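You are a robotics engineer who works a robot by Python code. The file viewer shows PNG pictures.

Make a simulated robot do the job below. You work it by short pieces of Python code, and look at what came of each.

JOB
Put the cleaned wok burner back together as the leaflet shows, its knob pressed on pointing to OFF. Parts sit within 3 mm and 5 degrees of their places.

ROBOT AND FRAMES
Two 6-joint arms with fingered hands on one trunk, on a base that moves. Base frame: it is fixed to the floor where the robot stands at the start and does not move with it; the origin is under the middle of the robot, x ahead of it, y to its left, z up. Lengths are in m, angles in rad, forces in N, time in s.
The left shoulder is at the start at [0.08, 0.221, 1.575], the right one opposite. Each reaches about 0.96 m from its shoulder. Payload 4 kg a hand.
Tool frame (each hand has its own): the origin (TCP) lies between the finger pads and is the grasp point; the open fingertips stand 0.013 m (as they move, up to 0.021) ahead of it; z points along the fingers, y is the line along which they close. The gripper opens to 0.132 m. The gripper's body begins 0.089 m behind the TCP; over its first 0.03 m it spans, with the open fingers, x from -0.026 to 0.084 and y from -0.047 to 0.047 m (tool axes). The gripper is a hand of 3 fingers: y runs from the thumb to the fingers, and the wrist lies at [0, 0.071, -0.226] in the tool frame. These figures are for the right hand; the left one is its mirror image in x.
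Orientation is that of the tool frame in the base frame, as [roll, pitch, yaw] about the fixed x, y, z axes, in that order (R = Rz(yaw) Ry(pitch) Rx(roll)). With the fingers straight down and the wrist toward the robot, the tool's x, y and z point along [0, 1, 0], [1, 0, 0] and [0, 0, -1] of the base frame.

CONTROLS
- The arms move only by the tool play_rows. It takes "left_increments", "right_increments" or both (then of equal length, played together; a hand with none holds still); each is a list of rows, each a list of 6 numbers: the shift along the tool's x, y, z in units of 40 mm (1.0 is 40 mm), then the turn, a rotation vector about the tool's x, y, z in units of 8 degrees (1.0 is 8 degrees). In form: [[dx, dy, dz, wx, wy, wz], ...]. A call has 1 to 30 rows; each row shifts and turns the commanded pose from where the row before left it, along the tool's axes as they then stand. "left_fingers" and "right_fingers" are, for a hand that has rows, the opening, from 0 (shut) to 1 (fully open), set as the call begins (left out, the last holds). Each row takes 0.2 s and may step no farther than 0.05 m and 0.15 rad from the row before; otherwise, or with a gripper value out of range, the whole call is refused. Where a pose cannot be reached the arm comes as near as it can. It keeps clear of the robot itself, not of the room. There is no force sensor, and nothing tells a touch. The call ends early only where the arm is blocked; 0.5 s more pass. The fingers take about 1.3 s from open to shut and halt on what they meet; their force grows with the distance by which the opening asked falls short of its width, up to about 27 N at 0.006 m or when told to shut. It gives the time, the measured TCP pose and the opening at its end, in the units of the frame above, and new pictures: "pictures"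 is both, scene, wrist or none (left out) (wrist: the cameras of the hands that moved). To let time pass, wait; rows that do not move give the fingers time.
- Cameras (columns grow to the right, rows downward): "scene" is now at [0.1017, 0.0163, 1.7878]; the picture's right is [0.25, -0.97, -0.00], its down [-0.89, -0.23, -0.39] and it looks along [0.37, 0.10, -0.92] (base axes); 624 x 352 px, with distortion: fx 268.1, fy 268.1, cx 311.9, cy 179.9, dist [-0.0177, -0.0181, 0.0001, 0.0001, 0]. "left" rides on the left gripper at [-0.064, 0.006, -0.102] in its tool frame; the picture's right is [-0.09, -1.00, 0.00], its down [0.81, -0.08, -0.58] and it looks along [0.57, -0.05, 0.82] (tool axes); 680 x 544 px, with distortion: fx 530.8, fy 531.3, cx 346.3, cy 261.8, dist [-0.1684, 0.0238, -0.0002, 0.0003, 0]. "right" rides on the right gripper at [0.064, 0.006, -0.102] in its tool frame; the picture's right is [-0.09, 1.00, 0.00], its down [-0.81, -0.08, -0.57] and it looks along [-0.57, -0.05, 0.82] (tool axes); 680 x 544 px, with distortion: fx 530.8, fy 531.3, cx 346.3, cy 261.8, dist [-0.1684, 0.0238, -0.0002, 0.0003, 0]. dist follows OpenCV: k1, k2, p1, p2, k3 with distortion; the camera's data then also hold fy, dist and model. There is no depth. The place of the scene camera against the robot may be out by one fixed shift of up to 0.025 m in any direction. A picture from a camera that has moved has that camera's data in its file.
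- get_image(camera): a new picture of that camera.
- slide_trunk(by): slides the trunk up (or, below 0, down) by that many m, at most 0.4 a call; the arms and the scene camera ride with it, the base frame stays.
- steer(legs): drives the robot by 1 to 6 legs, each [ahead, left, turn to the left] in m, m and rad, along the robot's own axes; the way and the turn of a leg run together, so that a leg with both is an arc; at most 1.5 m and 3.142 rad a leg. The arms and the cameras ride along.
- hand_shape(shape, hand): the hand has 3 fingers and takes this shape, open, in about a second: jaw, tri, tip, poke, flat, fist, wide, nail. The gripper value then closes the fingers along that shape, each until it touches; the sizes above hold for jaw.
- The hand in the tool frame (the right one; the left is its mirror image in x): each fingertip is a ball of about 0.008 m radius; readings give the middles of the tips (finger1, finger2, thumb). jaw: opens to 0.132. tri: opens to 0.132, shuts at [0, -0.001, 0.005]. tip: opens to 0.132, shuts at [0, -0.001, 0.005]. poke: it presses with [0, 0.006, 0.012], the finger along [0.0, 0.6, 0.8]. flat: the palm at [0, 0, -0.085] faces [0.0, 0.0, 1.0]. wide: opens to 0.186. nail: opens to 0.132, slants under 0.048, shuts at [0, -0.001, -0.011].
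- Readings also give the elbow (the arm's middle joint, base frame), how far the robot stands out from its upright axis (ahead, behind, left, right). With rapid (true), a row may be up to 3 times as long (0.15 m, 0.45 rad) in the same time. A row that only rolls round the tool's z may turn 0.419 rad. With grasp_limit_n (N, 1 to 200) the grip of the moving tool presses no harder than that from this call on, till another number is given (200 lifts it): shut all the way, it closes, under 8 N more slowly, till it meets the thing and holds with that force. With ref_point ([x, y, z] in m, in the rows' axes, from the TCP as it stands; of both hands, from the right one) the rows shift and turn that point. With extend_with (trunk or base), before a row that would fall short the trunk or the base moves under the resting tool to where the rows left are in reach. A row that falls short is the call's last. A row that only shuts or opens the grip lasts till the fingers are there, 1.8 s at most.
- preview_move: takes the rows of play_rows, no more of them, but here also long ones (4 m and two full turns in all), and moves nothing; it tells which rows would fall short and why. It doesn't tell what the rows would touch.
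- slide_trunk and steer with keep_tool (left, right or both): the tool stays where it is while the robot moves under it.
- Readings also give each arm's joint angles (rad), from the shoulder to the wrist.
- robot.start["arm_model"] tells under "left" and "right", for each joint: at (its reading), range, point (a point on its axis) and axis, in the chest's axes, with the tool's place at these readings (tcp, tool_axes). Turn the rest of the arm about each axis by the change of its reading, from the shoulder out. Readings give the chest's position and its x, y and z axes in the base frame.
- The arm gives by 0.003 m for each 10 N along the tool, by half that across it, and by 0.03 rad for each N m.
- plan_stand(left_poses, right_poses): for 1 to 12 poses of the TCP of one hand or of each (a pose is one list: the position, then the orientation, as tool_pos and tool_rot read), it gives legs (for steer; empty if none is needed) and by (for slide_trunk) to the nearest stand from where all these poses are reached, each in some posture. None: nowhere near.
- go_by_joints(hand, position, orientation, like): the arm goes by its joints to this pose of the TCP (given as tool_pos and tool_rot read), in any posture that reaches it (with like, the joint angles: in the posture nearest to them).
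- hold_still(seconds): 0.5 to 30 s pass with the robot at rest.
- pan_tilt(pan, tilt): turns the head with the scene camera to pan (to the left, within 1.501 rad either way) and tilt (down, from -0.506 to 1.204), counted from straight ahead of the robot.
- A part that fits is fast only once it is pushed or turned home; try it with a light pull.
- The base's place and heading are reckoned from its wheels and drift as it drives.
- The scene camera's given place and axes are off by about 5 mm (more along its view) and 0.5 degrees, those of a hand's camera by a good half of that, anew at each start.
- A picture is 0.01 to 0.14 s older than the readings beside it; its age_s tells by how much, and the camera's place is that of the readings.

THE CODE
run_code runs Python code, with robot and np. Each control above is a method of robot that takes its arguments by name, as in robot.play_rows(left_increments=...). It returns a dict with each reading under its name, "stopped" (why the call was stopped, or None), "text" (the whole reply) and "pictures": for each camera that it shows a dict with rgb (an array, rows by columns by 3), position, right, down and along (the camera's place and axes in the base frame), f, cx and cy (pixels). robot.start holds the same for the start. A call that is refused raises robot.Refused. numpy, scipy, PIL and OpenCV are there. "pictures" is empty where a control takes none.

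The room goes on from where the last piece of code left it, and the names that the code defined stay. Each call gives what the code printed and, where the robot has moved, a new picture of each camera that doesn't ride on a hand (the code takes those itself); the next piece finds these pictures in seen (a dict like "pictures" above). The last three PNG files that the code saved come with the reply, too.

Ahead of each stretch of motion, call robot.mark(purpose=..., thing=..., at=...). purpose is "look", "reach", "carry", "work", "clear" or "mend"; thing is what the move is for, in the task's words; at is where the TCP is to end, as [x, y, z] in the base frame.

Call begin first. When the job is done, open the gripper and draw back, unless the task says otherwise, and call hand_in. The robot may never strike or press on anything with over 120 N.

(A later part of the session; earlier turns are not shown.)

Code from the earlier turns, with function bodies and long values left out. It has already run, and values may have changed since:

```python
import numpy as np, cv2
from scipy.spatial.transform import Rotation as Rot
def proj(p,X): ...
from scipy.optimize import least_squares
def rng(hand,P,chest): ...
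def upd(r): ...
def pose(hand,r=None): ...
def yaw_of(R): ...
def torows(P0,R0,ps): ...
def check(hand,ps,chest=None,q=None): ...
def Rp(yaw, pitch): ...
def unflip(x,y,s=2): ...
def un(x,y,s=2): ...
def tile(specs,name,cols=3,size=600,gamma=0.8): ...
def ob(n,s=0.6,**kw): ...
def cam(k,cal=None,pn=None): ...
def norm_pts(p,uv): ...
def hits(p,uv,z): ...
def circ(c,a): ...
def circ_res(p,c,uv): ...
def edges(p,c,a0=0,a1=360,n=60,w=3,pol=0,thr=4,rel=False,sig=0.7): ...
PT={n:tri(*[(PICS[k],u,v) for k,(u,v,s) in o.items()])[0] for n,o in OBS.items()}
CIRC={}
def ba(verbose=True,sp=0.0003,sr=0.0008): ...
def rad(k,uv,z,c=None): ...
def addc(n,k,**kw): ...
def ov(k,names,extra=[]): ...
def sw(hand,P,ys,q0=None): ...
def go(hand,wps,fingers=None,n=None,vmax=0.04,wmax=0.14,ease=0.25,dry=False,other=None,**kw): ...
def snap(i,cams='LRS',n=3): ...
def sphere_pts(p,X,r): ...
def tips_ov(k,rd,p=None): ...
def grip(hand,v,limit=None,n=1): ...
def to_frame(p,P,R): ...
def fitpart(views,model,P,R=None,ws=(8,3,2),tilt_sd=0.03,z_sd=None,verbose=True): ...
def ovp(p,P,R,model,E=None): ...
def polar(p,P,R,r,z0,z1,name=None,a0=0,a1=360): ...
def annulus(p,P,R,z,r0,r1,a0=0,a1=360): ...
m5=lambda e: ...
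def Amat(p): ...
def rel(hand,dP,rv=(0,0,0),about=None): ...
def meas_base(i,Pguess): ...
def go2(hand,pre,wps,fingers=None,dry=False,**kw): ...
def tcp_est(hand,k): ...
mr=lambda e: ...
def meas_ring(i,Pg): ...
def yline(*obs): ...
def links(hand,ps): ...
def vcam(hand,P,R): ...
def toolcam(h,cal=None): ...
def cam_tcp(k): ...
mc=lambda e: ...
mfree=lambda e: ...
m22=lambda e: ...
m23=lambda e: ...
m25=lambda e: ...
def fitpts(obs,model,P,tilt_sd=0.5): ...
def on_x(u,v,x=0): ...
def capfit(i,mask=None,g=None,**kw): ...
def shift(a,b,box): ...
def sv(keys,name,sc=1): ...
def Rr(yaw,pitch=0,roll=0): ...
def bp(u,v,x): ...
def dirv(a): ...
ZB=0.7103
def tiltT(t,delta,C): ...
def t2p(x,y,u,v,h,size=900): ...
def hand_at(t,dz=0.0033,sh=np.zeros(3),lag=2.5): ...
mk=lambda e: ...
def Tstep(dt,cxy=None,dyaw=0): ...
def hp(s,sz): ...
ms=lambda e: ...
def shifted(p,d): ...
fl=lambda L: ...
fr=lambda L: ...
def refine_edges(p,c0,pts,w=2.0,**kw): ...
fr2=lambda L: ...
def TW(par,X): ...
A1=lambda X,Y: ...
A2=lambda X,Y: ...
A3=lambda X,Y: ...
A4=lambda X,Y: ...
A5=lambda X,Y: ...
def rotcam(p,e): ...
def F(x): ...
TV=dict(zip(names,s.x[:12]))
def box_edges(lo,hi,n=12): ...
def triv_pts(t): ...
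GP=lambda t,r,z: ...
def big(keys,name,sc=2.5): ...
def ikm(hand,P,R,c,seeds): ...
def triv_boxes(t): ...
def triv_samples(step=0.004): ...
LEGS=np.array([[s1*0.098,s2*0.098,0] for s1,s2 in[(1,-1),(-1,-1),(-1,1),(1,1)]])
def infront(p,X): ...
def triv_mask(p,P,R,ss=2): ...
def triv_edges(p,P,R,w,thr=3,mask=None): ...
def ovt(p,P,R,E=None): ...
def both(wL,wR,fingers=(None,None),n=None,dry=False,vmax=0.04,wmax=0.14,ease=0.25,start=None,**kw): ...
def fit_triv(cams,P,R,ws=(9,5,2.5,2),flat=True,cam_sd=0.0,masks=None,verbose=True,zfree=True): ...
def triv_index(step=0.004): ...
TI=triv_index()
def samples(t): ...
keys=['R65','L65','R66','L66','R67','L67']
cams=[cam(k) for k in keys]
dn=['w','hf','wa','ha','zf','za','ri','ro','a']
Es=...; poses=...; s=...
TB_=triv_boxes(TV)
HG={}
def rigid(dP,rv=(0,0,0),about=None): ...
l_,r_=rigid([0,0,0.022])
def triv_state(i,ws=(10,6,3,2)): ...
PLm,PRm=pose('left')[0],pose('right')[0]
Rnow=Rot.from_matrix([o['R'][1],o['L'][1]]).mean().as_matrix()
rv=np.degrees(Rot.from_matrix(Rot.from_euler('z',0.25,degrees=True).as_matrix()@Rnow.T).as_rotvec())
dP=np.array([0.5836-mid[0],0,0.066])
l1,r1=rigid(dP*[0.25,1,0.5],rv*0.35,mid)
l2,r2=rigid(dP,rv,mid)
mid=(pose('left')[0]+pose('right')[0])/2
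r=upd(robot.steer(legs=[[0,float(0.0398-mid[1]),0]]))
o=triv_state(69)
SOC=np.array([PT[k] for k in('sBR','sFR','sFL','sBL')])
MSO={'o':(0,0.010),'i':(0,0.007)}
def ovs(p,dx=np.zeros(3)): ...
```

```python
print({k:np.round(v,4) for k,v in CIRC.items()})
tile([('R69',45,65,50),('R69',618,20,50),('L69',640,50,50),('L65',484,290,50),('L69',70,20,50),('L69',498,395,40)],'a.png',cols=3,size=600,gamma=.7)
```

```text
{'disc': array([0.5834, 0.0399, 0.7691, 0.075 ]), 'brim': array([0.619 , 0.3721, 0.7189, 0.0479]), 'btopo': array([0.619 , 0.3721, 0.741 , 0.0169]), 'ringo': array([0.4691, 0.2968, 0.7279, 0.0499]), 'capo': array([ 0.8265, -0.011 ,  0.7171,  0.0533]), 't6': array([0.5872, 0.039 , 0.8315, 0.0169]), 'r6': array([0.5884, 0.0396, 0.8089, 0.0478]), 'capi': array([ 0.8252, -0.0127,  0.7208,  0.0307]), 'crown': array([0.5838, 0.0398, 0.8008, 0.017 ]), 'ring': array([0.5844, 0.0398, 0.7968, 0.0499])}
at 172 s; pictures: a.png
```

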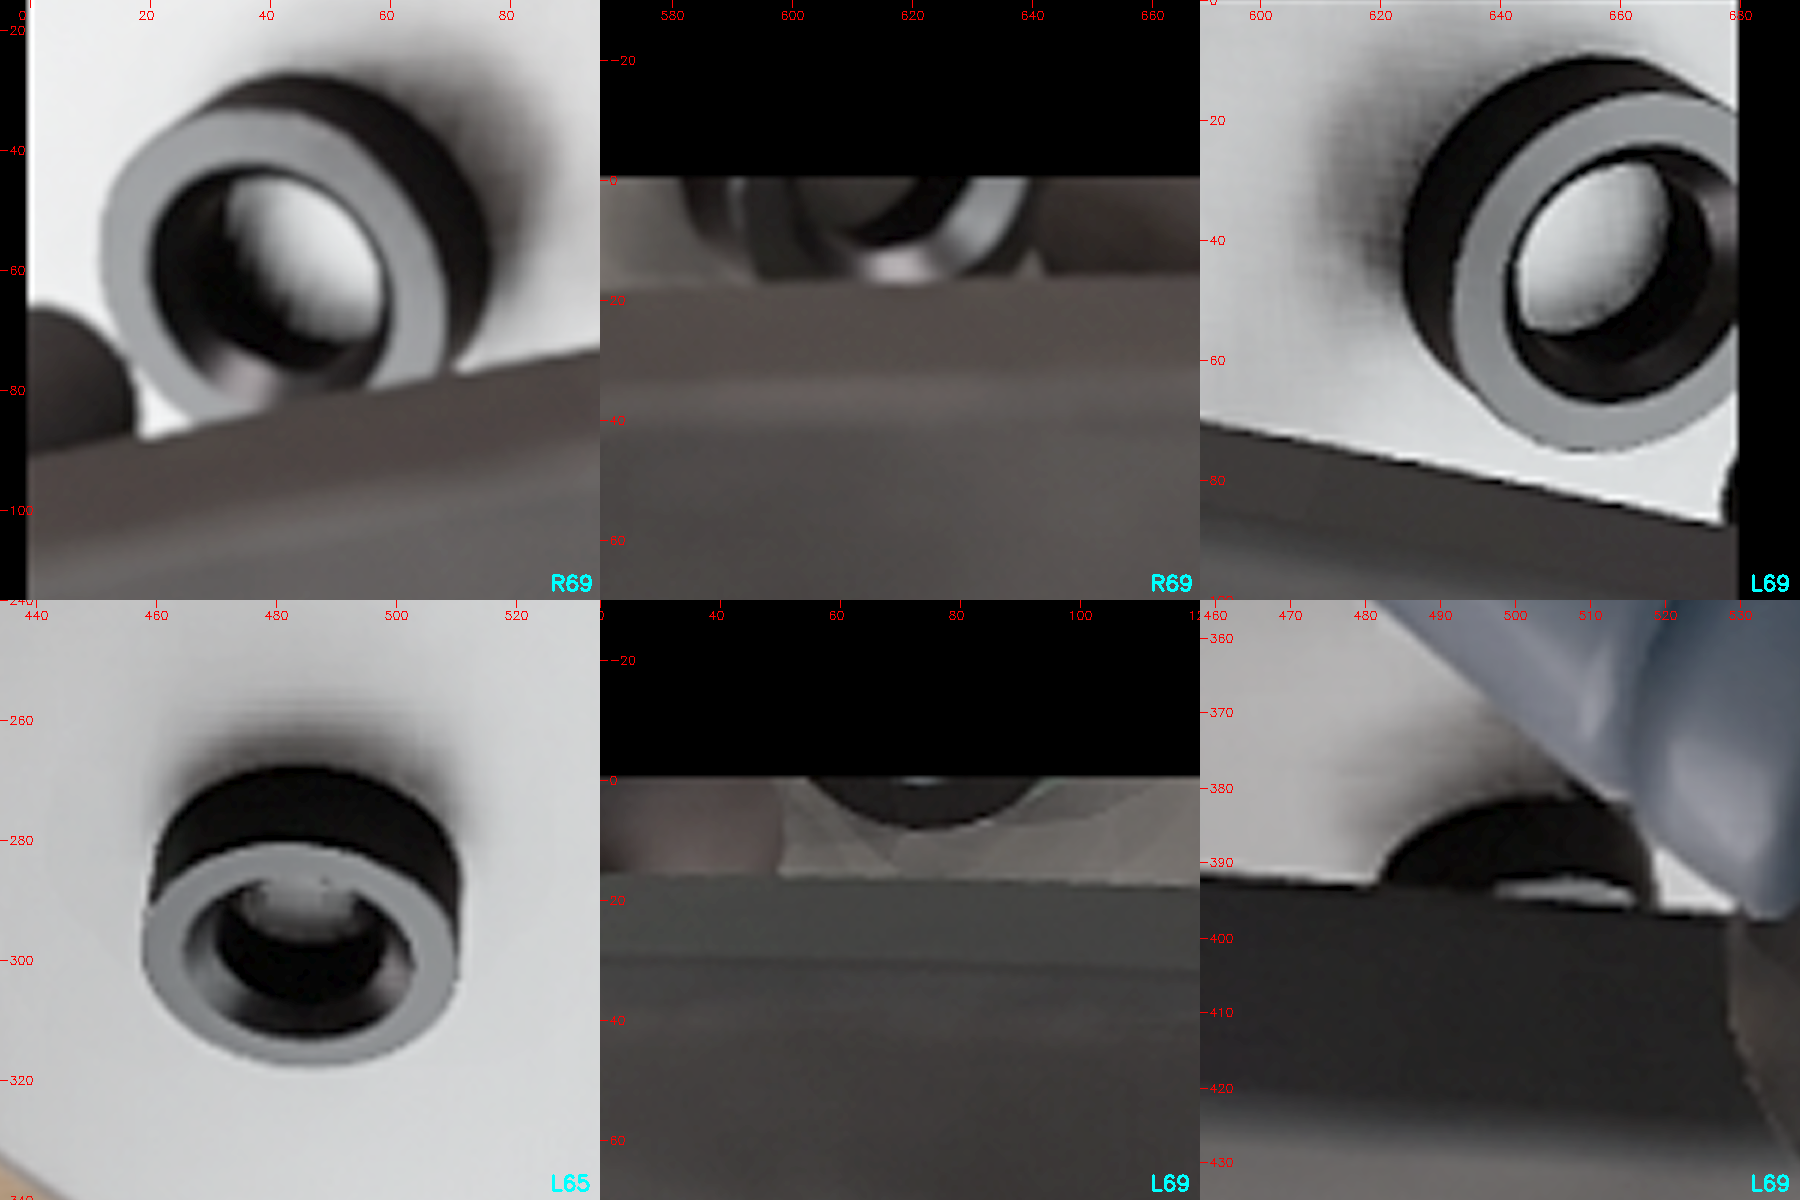

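```python
T6=lambda X,Y,u,v,h,ox=0,oy=0:t2p(X-ox,Y-oy,u,v,h,600)
HC0=np.array([0.5833,0.0398,0.7672]);HR0=Rot.from_euler('z',0.25,degrees=True).as_matrix()
loc=lambda X:HR0.T@(np.array(X)-HC0)
feat={'BR':loc(PT['sBR']),'FR':loc(PT['sFR']),'FL':loc(PT['sFL']),'BL':loc(PT['sBL']),'disc':loc([0.5834,0.0399,0.7691]),'ring':loc([0.5843,0.0397,0.803])}
def camT(i,c,o): return to_frame(cam(c+str(i)),o[c][0],o[c][1])
def fit_hob(i,o,man,H=None,ws=(14,6,3)):
    cs={c:camT(i,c,o) for c in 'RL'}
    H=np.array([0,0.004,HC0[2]-o['R'][0][2],0]) if H is None else H
    def circ_(H,n,r): return [*(H[:3]+Rot.from_euler('z',H[3]).as_matrix()@feat[n]),r]
    def solve(H,OBS):
        f=lambda x:np.concatenate([w*circ_res(cs[c],circ_(x,n,r),e) for c,n,r,e,w in OBS])
        s=least_squares(f,H,x_scale=1e-3,loss='soft_l1',f_scale=0.5);return s.x,[(c,n,len(e),round(float(np.median(circ_res(cs[c],circ_(s.x,n,r),e))),2)) for c,n,r,e,w in OBS]
    if man: H,rep=solve(H,man);print('manual',(H[:3]*1e3).round(1),np.degrees(H[3]).round(2),rep)
    for w in ws[1:]:
        OBS=list(man)
        for c in 'RL':
            e=edges(cs[c],circ_(H,'disc',0.075),n=240,w=w,pol=1,thr=10);e=e[(e[:,1]>135)&(e[:,1]<260)&((e[:,0]<240) if c=='R' else (e[:,0]>460))];OBS.append((c,'disc',0.075,e,0.7))
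            e=edges(cs[c],circ_(H,'ring',0.0515),n=240,w=w,pol=1,thr=5);e=e[(e[:,1]>350)&(e[:,0]>255)&(e[:,0]<440)];OBS.append((c,'ring',0.0515,e,0.4))
        H,rep=solve(H,[b for b in OBS if len(b[3])])
    print('hob in trivet',(H[:3]*1e3).round(1),np.degrees(H[3]).round(2),rep)
    ovl={c:[(proj(cs[c],circ(circ_(H,n,r),np.linspace(0,6.28,60))),(0,255,0)) for n,r in[('BR',.0102),('FR',.0102),('FL',.0102),('BL',.0102),('BR',.0074),('BL',.0074),('disc',.075),('ring',.0515)]] for c in 'RL'}
    return H,cs,ovl
man=[('R','BR',0.0074,np.array([T6(*q,45,65,50) for q in[(149,260),(175,190),(245,163),(320,190),(378,255),(392,320),(372,380),(175,345)]]),1),
('R','BR',0.0102,np.array([T6(*q,45,65,50) for q in[(99,240),(130,150),(240,108),(350,150),(425,240),(448,330),(130,345)]]),1),
('L','BL',0.0074,np.array([T6(*q,640,50,50,1200) for q in[(1505,290),(1535,200),(1600,155),(1660,143),(1715,165),(1530,365),(1600,404),(1690,375)]]),1),
('L','BL',0.0102,np.array([T6(*q,640,50,50,1200) for q in[(1453,300),(1490,185),(1570,118),(1665,90),(1485,400),(1590,452),(1700,415)]]),1),
('R','FR',0.0074,np.array([T6(*q,618,20,50,600) for q in[(1030,182),(1008,230),(960,270),(795,182),(800,230),(835,272)]]),1),
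('L','FL',0.0102,np.array([T6(*q,70,20,50,600,600) for q in[(810,778),(860,815),(925,830),(990,815),(1045,778)]]),1)]
H,cs,ovl=fit_hob(69,o,man)
tile([(cs['R'],340,272,340,ovl['R']),(cs['L'],340,272,340,ovl['L'])],'a.png',cols=2,size=900,gamma=.7)
```

```text
manual [ -0.8   3.2 -31.5] 0.09 [('R', 'BR', 8, 0.14), ('R', 'BR', 7, -0.66), ('L', 'BL', 8, -0.22), ('L', 'BL', 7, -0.38), ('R', 'FR', 6, 0.21), ('L', 'FL', 5, 0.13)]
hob in trivet [ -0.7   3.1 -32.5] 0.07 [('R', 'BR', 8, 0.55), ('R', 'BR', 7, -0.24), ('L', 'BL', 8, 0.12), ('L', 'BL', 7, 0.37), ('R', 'FR', 6, -0.61), ('L', 'FL', 5, -0.25), ('R', 'disc', 32, 0.6), ('R', 'ring', 67, 0.83), ('L', 'disc', 31, 0.27), ('L', 'ring', 60, 0.27)]
at 172 s; pictures: a.png
```

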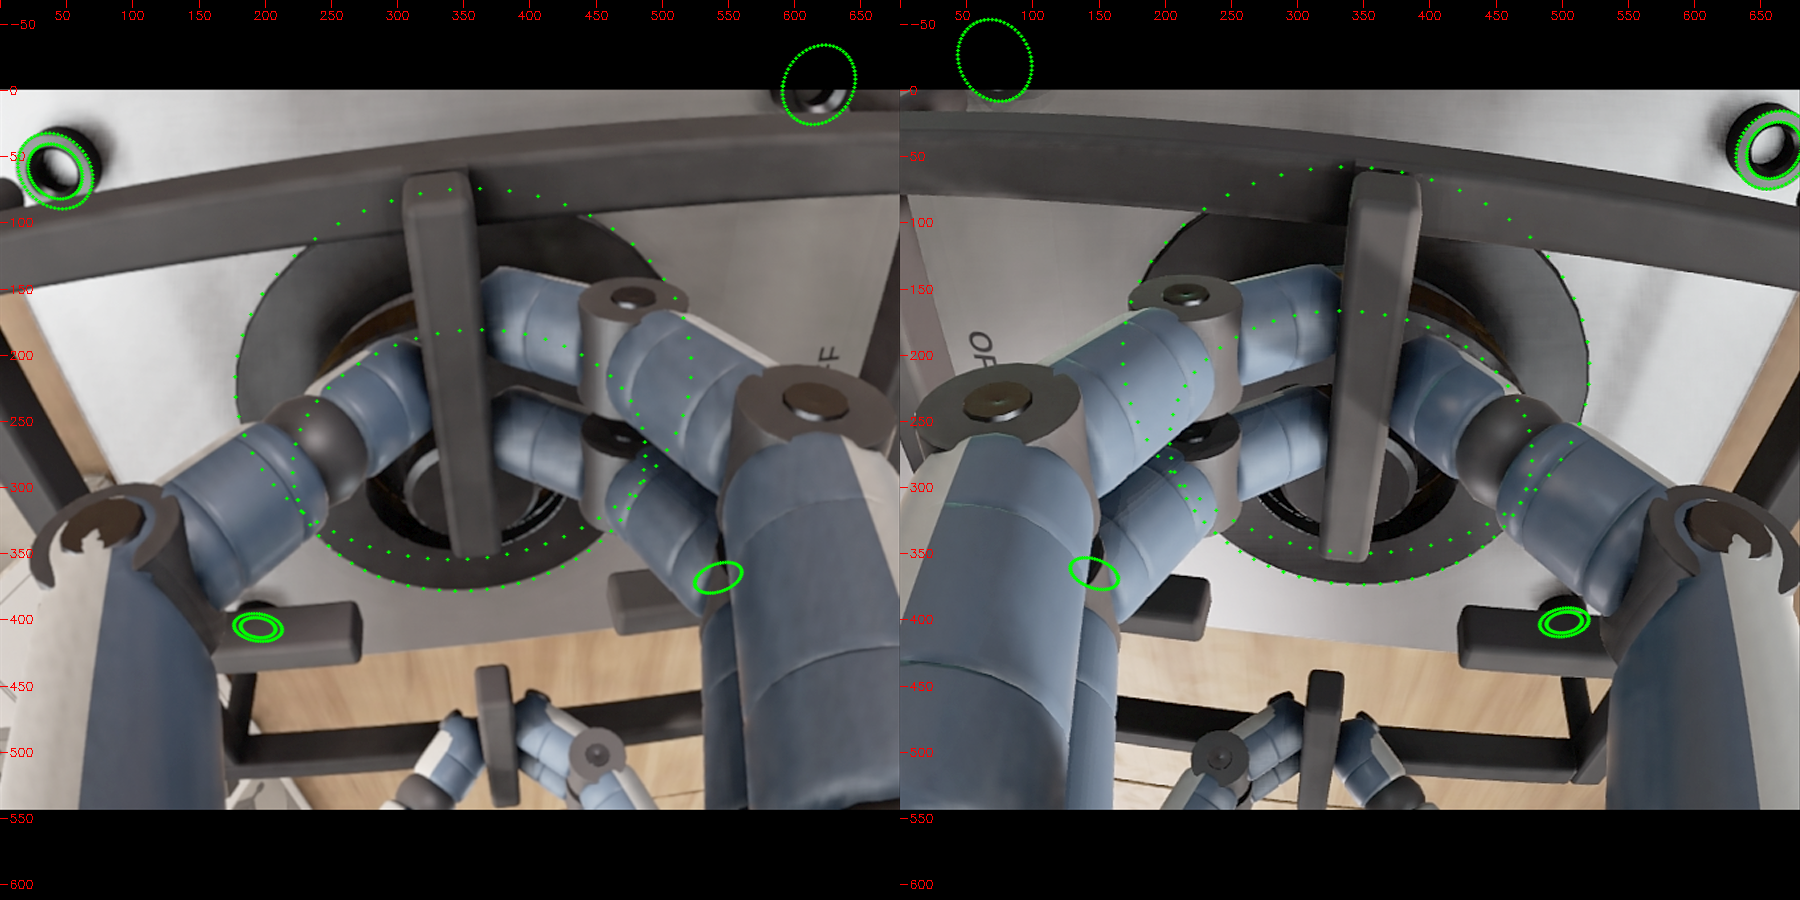

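```python
for c in 'RL':
    Pc,Rc=cam_tcp(c+'69');HG[c]=(o[c][1].T@(Pc-o[c][0]),o[c][1].T@Rc)
mid=(pose('left')[0]+pose('right')[0])/2
d0=np.array([-0.0007,0.0031,-0.0325])
w_=[rigid(d0*[s_,s_,z_],(0,0,0.08*s_),mid) for s_,z_ in[(0.7,0.25),(1,0.55),(1,1)]]
r=both([a[0] for a in w_],[a[1] for a in w_],n=9,ease=0.5)
snap(70,'LR')
o=triv_state(70)
H,cs,ovl=fit_hob(70,o,[],H=np.array([0,0,0,0.]),ws=(0,12,6,3))
tile([(cs['R'],340,272,340,ovl['R']),(cs['L'],340,272,340,ovl['L'])],'a.png',cols=2,size=900,gamma=.7)
```

```text
rows 9 t 174.1 stopped None
left [0.5812 0.1095 0.8279] err [-2.2  2.1  5.9] [-0.06 -0.23 -0.23] 0.0065 [[-0.0123, 0.0092, 0.0047], [0.0126, 0.0093, 0.0051], [0.0009, -0.0115, 0.0029]] [-0.33, -0.012, 0.0, 1.957, -0.145, -1.3, -2.78]
right [ 0.5823 -0.0283  0.825 ] err [-1.4  1.7  3.9] [-0.29 -0.23 -0.22] 0.0079 [[0.0117, 0.0093, 0.0049], [-0.0118, 0.0097, 0.0046], [-0.0008, -0.0115, 0.0032]] [-0.401, 0.019, 0.0, 1.922, -0.18, -1.302, -2.721]
trivet [0.5845 0.039  0.7729] rpy [-0.11 -1.6   0.04] [214] res 0.13 bias -0.0 [[0.0, 0.0, 0.0]]
   R70 tcp in trivet [ -0.5 -67.5  53.5] rot change [ 0.02 -1.38  0.05]
trivet [0.5841 0.0405 0.7718] rpy [ 0.   -1.41  0.15] [203] res 0.14 bias 0.05 [[0.0, 0.0, 0.0]]
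   L70 tcp in trivet [ 0.4 68.6 54.3] rot change [ 0.05 -1.32  0.08]
hob in trivet [-1.  -0.8 -5.3] -20.04 [('R', 'disc', 31, 0.1), ('R', 'ring', 54, 0.08), ('L', 'disc', 30, 0.06), ('L', 'ring', 54, -0.1)]
at 174 s; pictures: scene, a.png
```

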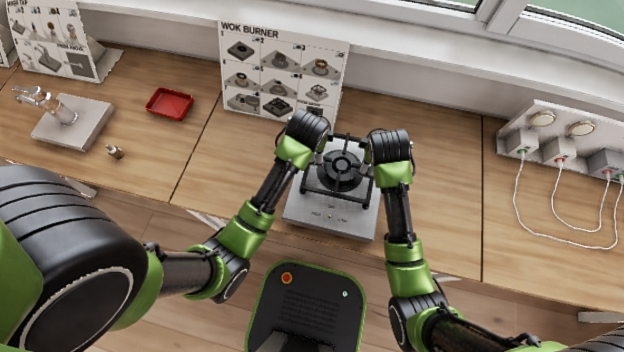

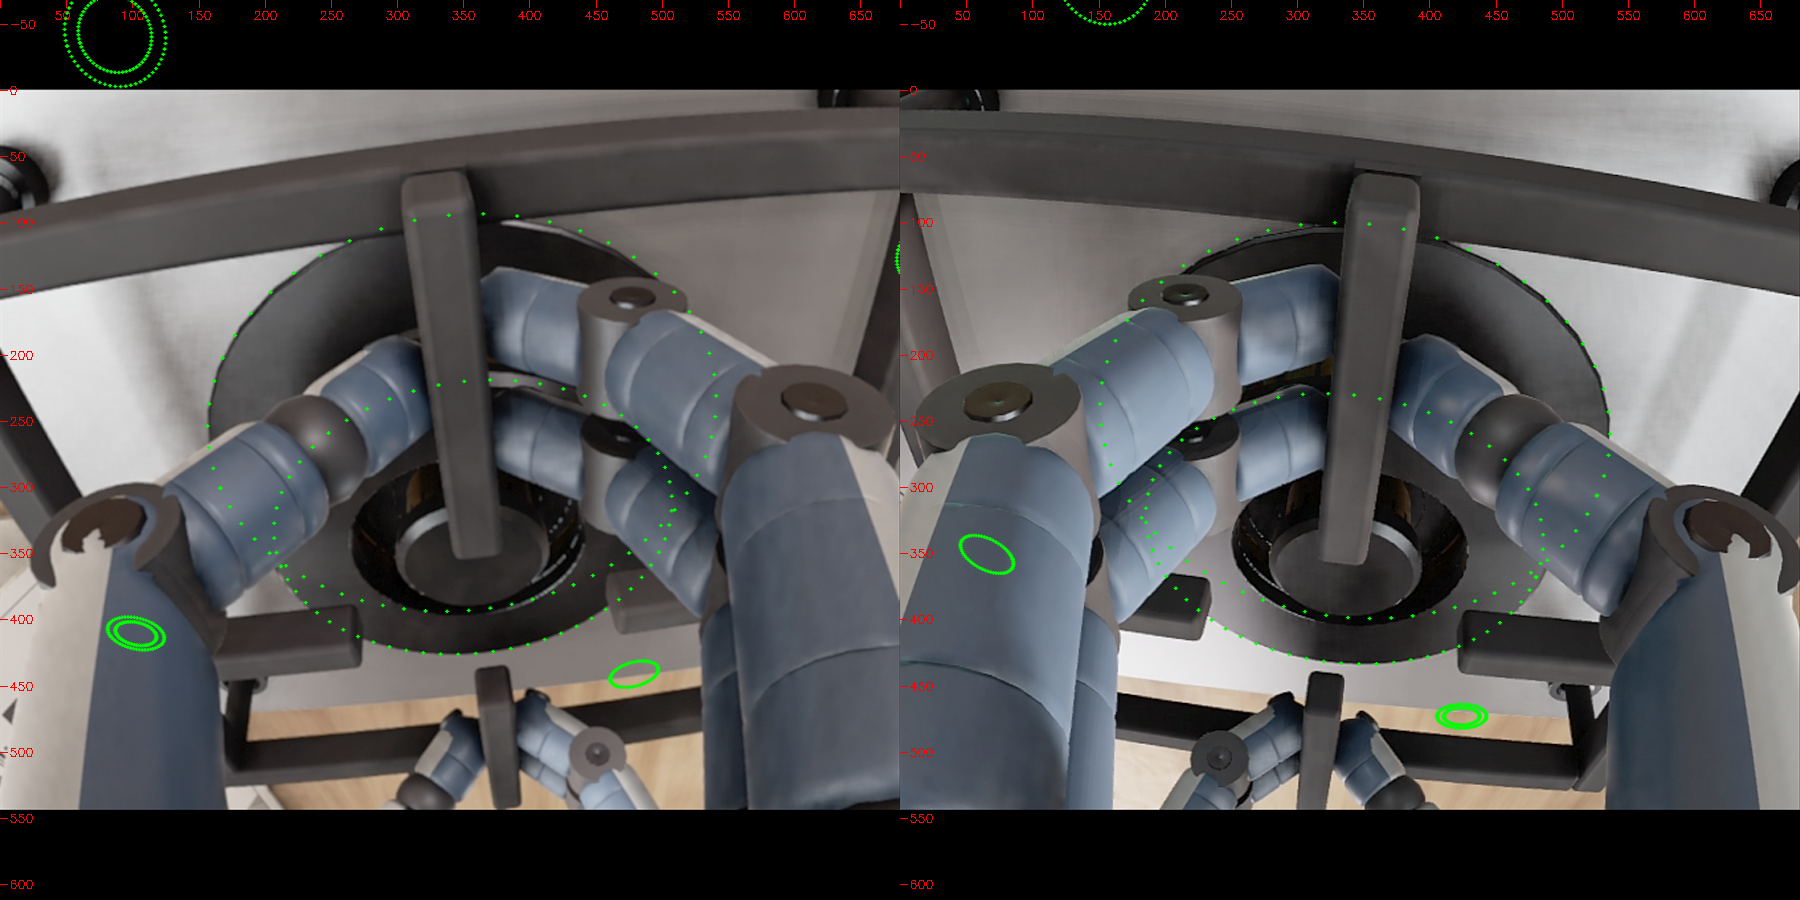

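```python
snap(70,'S',n=4)
H70=np.array([H[0],H[1],H[2],0.]);cs={c:camT(70,c,o) for c in 'RL'}
bb=np.linspace(0,6.28,24)
def legov(q): return [(proj(q,np.vstack([L_+np.c_[0.0045*np.cos(bb),0.0045*np.sin(bb),0*bb] for L_ in LEGS])),(0,255,255))]
tile([(cs['R'],20,70,35,legov(cs['R'])),(cs['R'],640,15,35,legov(cs['R'])),(cs['R'],185,448,25,legov(cs['R'])),(cs['L'],660,75,35,legov(cs['L'])),(cs['L'],45,15,35,legov(cs['L'])),(cs['L'],510,453,25,legov(cs['L']))],'a.png',cols=3,size=600,gamma=.45)
tile([('S70',338,178,48)],'b.png',cols=1,size=900,gamma=.6)
```

```text
at 174 s; pictures: a.png, b.png
```

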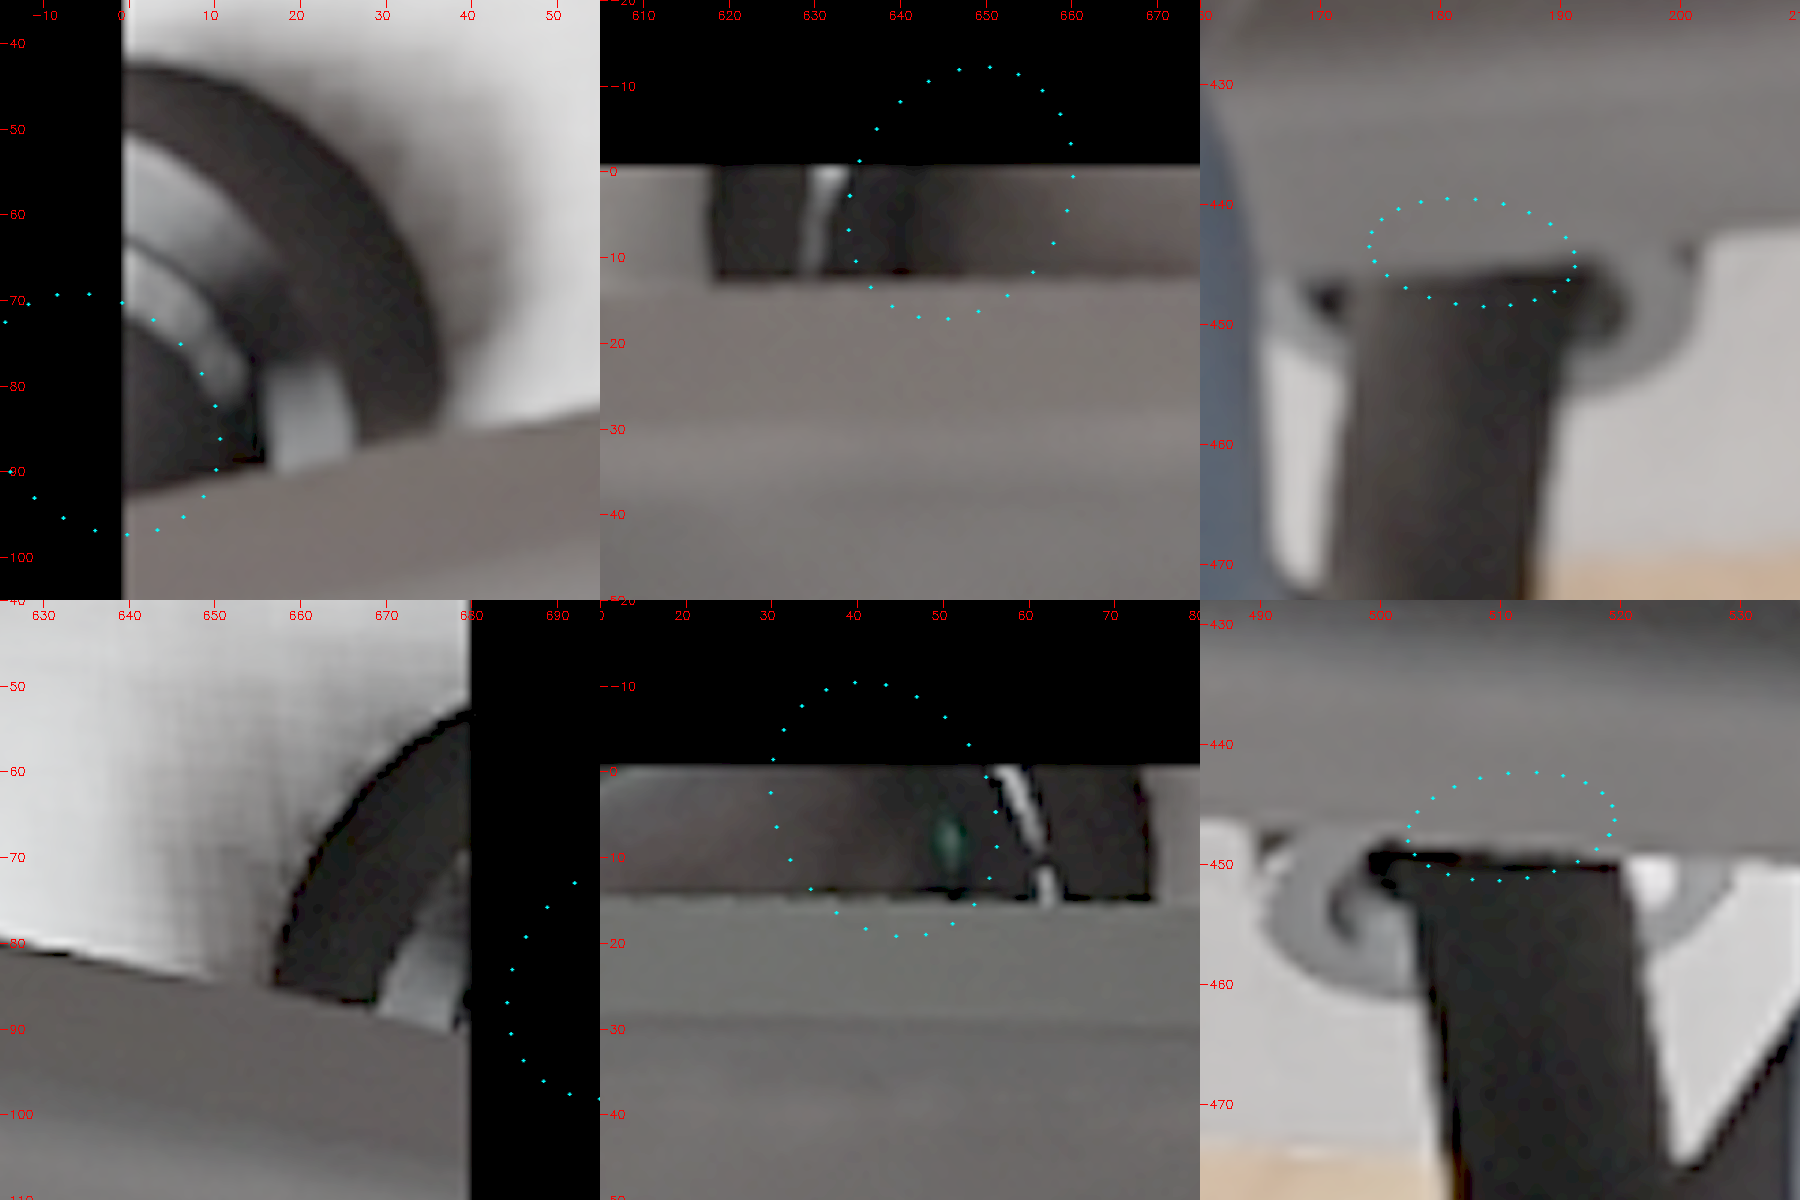

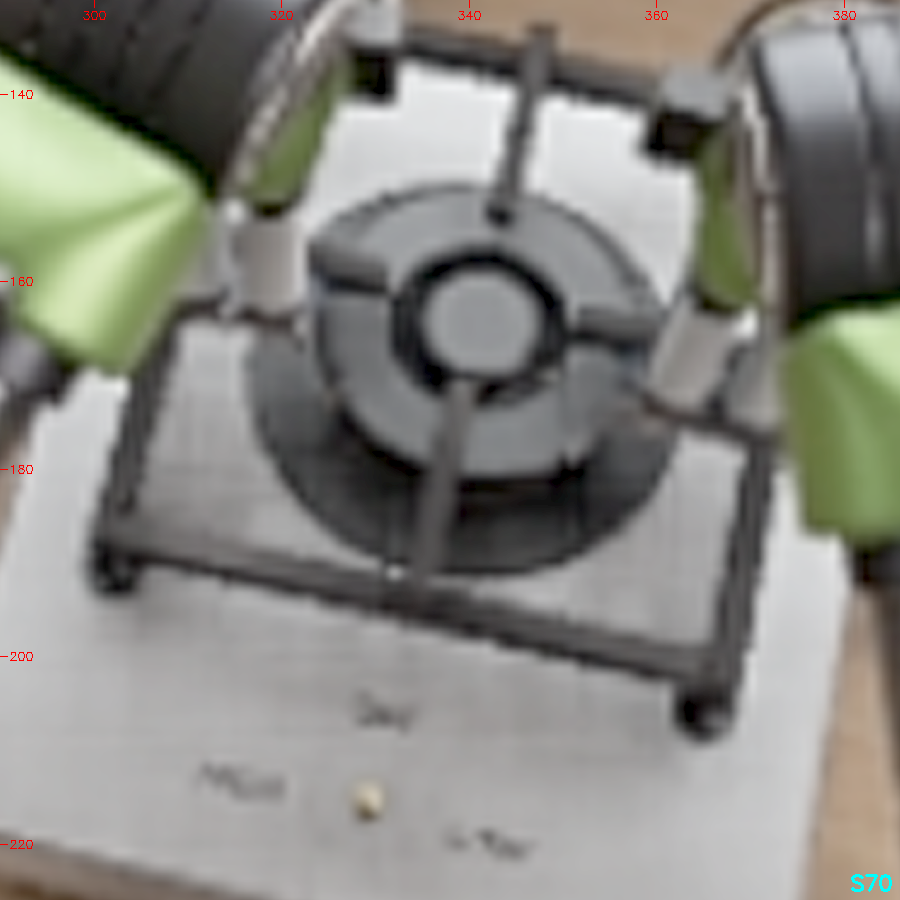

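```python
robot.mark(purpose='work',thing='pan support',at=[0.582,-0.029,0.821])
w_=[rigid([-0.0008,-0.0008,0.0012]),rigid([-0.0015,-0.0015,0.0])]
r=both([a[0] for a in w_],[a[1] for a in w_],n=3,ease=0)
snap(71,'LR')
o=triv_state(71)
H,cs,ovl=fit_hob(71,o,[],H=np.array([0,0,-0.002,0.]),ws=(0,12,6,3))
tile([(cs['R'],20,70,35,legov(cs['R'])),(cs['R'],640,15,35,legov(cs['R'])),(cs['R'],185,448,25,legov(cs['R'])),(cs['L'],660,75,35,legov(cs['L'])),(cs['L'],45,15,35,legov(cs['L'])),(cs['L'],510,453,25,legov(cs['L']))],'a.png',cols=3,size=600,gamma=.45)
```

```text
rows 3 t 175.0 stopped None
left [0.5822 0.1077 0.8249] err [ 2.5 -0.3 -3. ] [-0.    0.    0.06] 0.0063 [[-0.0123, 0.0092, 0.0047], [0.0117, 0.0089, 0.0054], [-0.0001, -0.0118, 0.0044]] [-0.335, -0.014, 0.0, 1.957, -0.148, -1.3, -2.775]
right [ 0.5844 -0.0279  0.8233] err [ 3.6  1.9 -1.7] [0.06 0.17 0.19] 0.0078 [[0.0117, 0.0093, 0.0049], [-0.0118, 0.0097, 0.0046], [-0.0001, -0.0113, 0.0028]] [-0.4, 0.014, 0.0, 1.923, -0.178, -1.3, -2.723]
trivet [0.5841 0.0392 0.7694] rpy [-0.   -0.09  0.09] [204] res 0.12 bias -0.01 [[0.0, 0.0, 0.0]]
   R71 tcp in trivet [ -0.9 -67.7  53.8] rot change [-0.   -0.06 -0.03]
trivet [0.5831 0.0405 0.7699] rpy [ 0.02 -0.04  0.09] [209] res 0.18 bias 0.05 [[0.0, 0.0, 0.0]]
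   L71 tcp in trivet [-0.1 68.6 54.8] rot change [ 0.01 -0.05 -0.1 ]
hob in trivet [ 0.1 -0.6 -2.6] -10.2 [('R', 'disc', 31, 0.3), ('R', 'ring', 54, 0.34), ('L', 'disc', 31, 0.19), ('L', 'ring', 56, 0.08)]
at 175 s; pictures: scene, a.png
```

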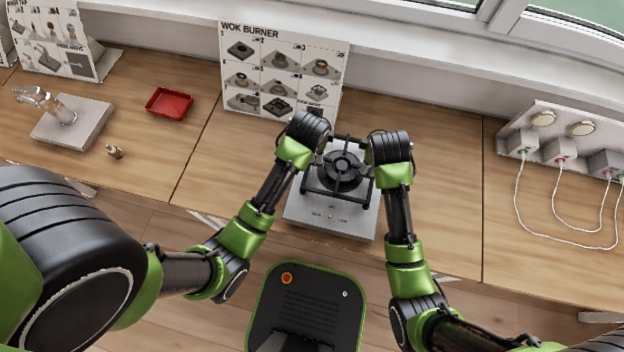

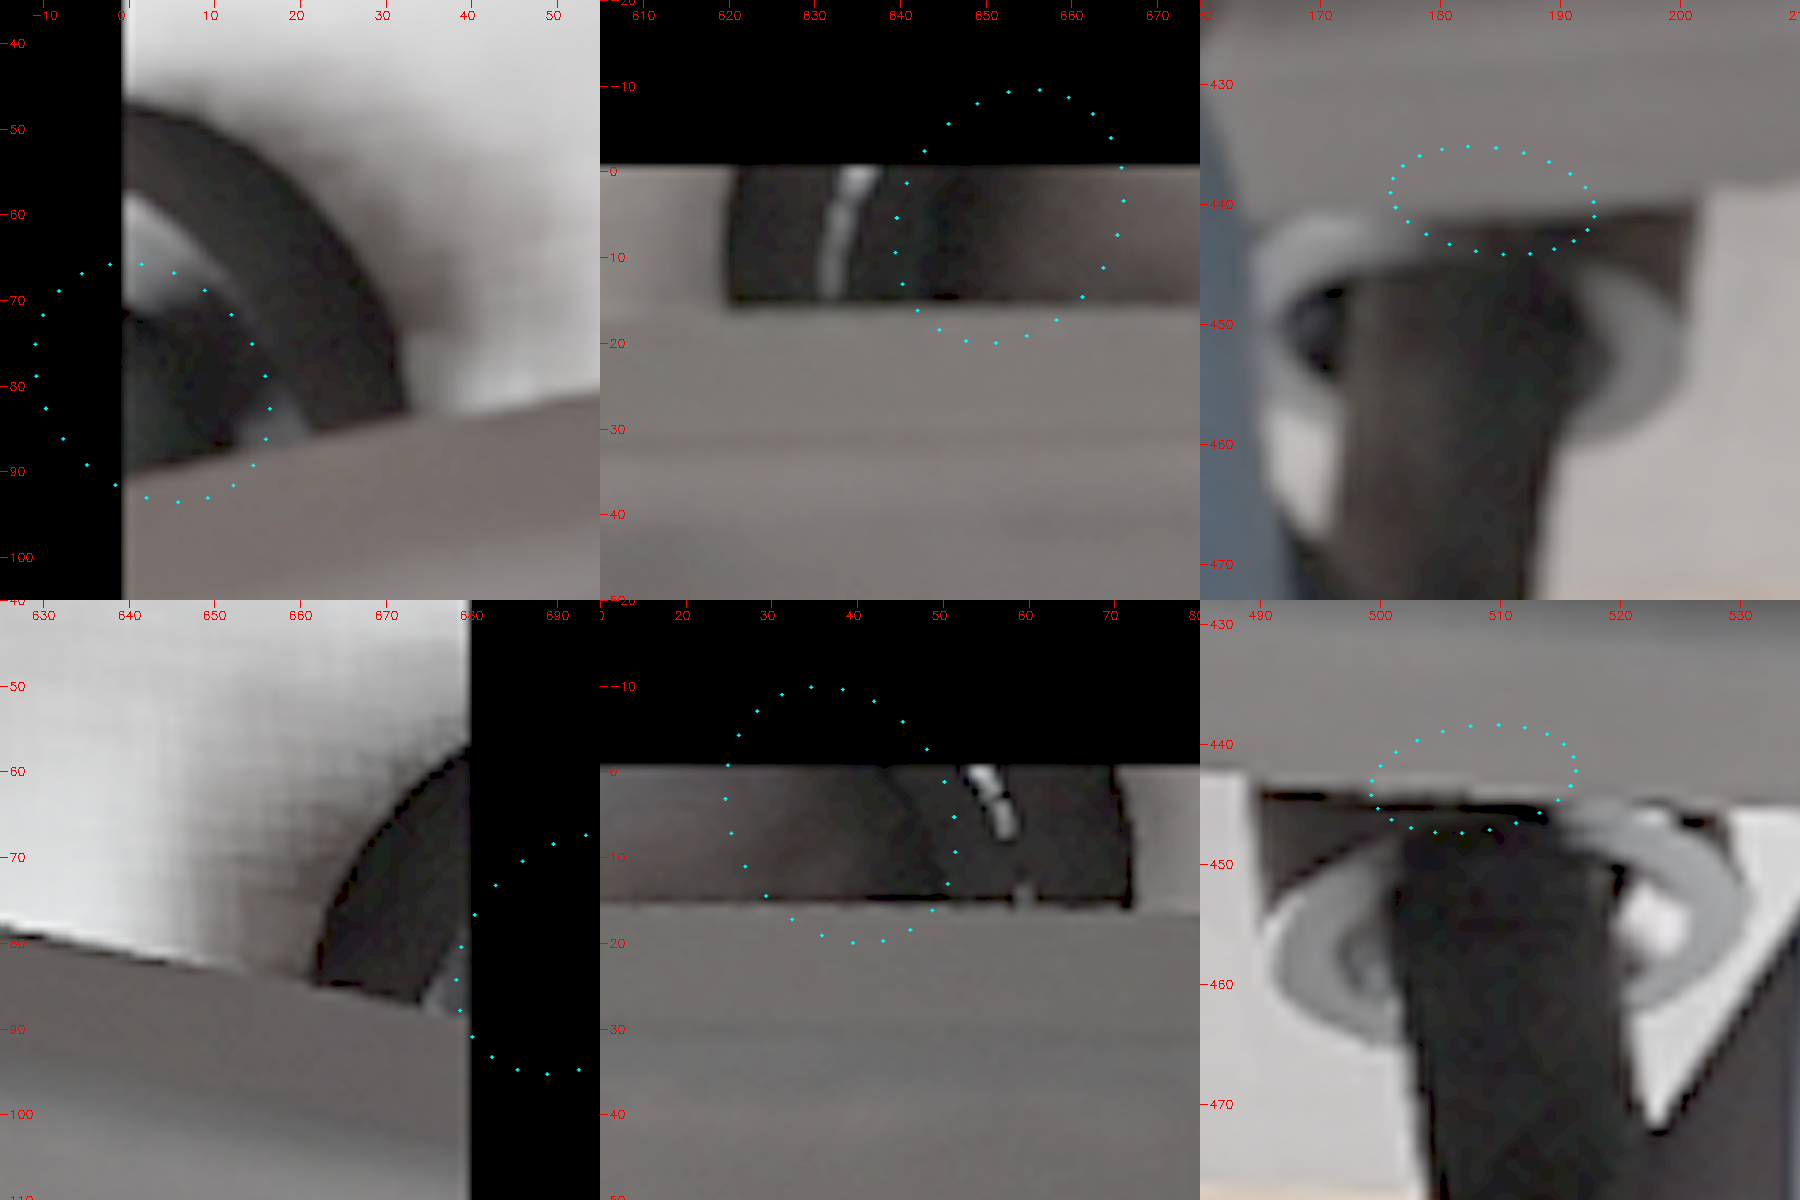

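```python
robot.mark(purpose='clear',thing='pan support',at=[0.583,-0.03,0.87])
w_=rigid([0.0008,0.0008,0.0025])
r=both([w_[0]],[w_[1]],n=2,ease=0,fingers=(0.3,0.3))
snap(72,'LR')
o=triv_state(72)
H,cs,ovl=fit_hob(72,o,[],H=np.array([0,0,-0.002,0.]),ws=(0,12,6,3))
tile([('R72',340,272,340),('L72',340,272,340),('R1',394,32,30),('L65',282,262,45)],'a.png',cols=2,size=900,gamma=.5)
```

```text
rows 2 t 176.4 stopped None
left [0.5814 0.1101 0.8256] err [-1.6  1.6 -1.8] [0.06 0.23 0.1 ] 0.0398 [[-0.0124, 0.0276, 0.0057], [0.012, 0.0282, 0.0045], [0.0003, -0.0291, 0.0038]] [-0.332, -0.014, 0.0, 1.958, -0.147, -1.302, -2.779]
right [ 0.5847 -0.0276  0.8237] err [-0.5 -0.5 -2.1] [ 0.  0. -0.] 0.0404 [[0.0122, 0.0275, 0.0045], [-0.0119, 0.0266, 0.0049], [-0.0003, -0.0293, 0.004]] [-0.398, 0.016, 0.0, 1.92, -0.176, -1.302, -2.723]
trivet [0.5841 0.0392 0.7693] rpy [-0.01 -0.07  0.1 ] [239] res 0.13 bias -0.01 [[0.0, 0.0, 0.0]]
   R72 tcp in trivet [ -0.7 -67.4  54.2] rot change [-0.03 -0.09 -0.03]
trivet [0.5832 0.0406 0.7695] rpy [-0.02  0.03 -0.03] [254] res 0.17 bias 0.05 [[0.0, 0.0, 0.0]]
   L72 tcp in trivet [-0.4 69.8 55.6] rot change [ 0.03 -0.05 -0.11]
hob in trivet [ 0.1 -0.6 -2.6] -11.75 [('R', 'disc', 27, 0.27), ('R', 'ring', 53, 0.28), ('L', 'disc', 25, 0.19), ('L', 'ring', 55, -0.04)]
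at 176 s; pictures: scene, a.png
```

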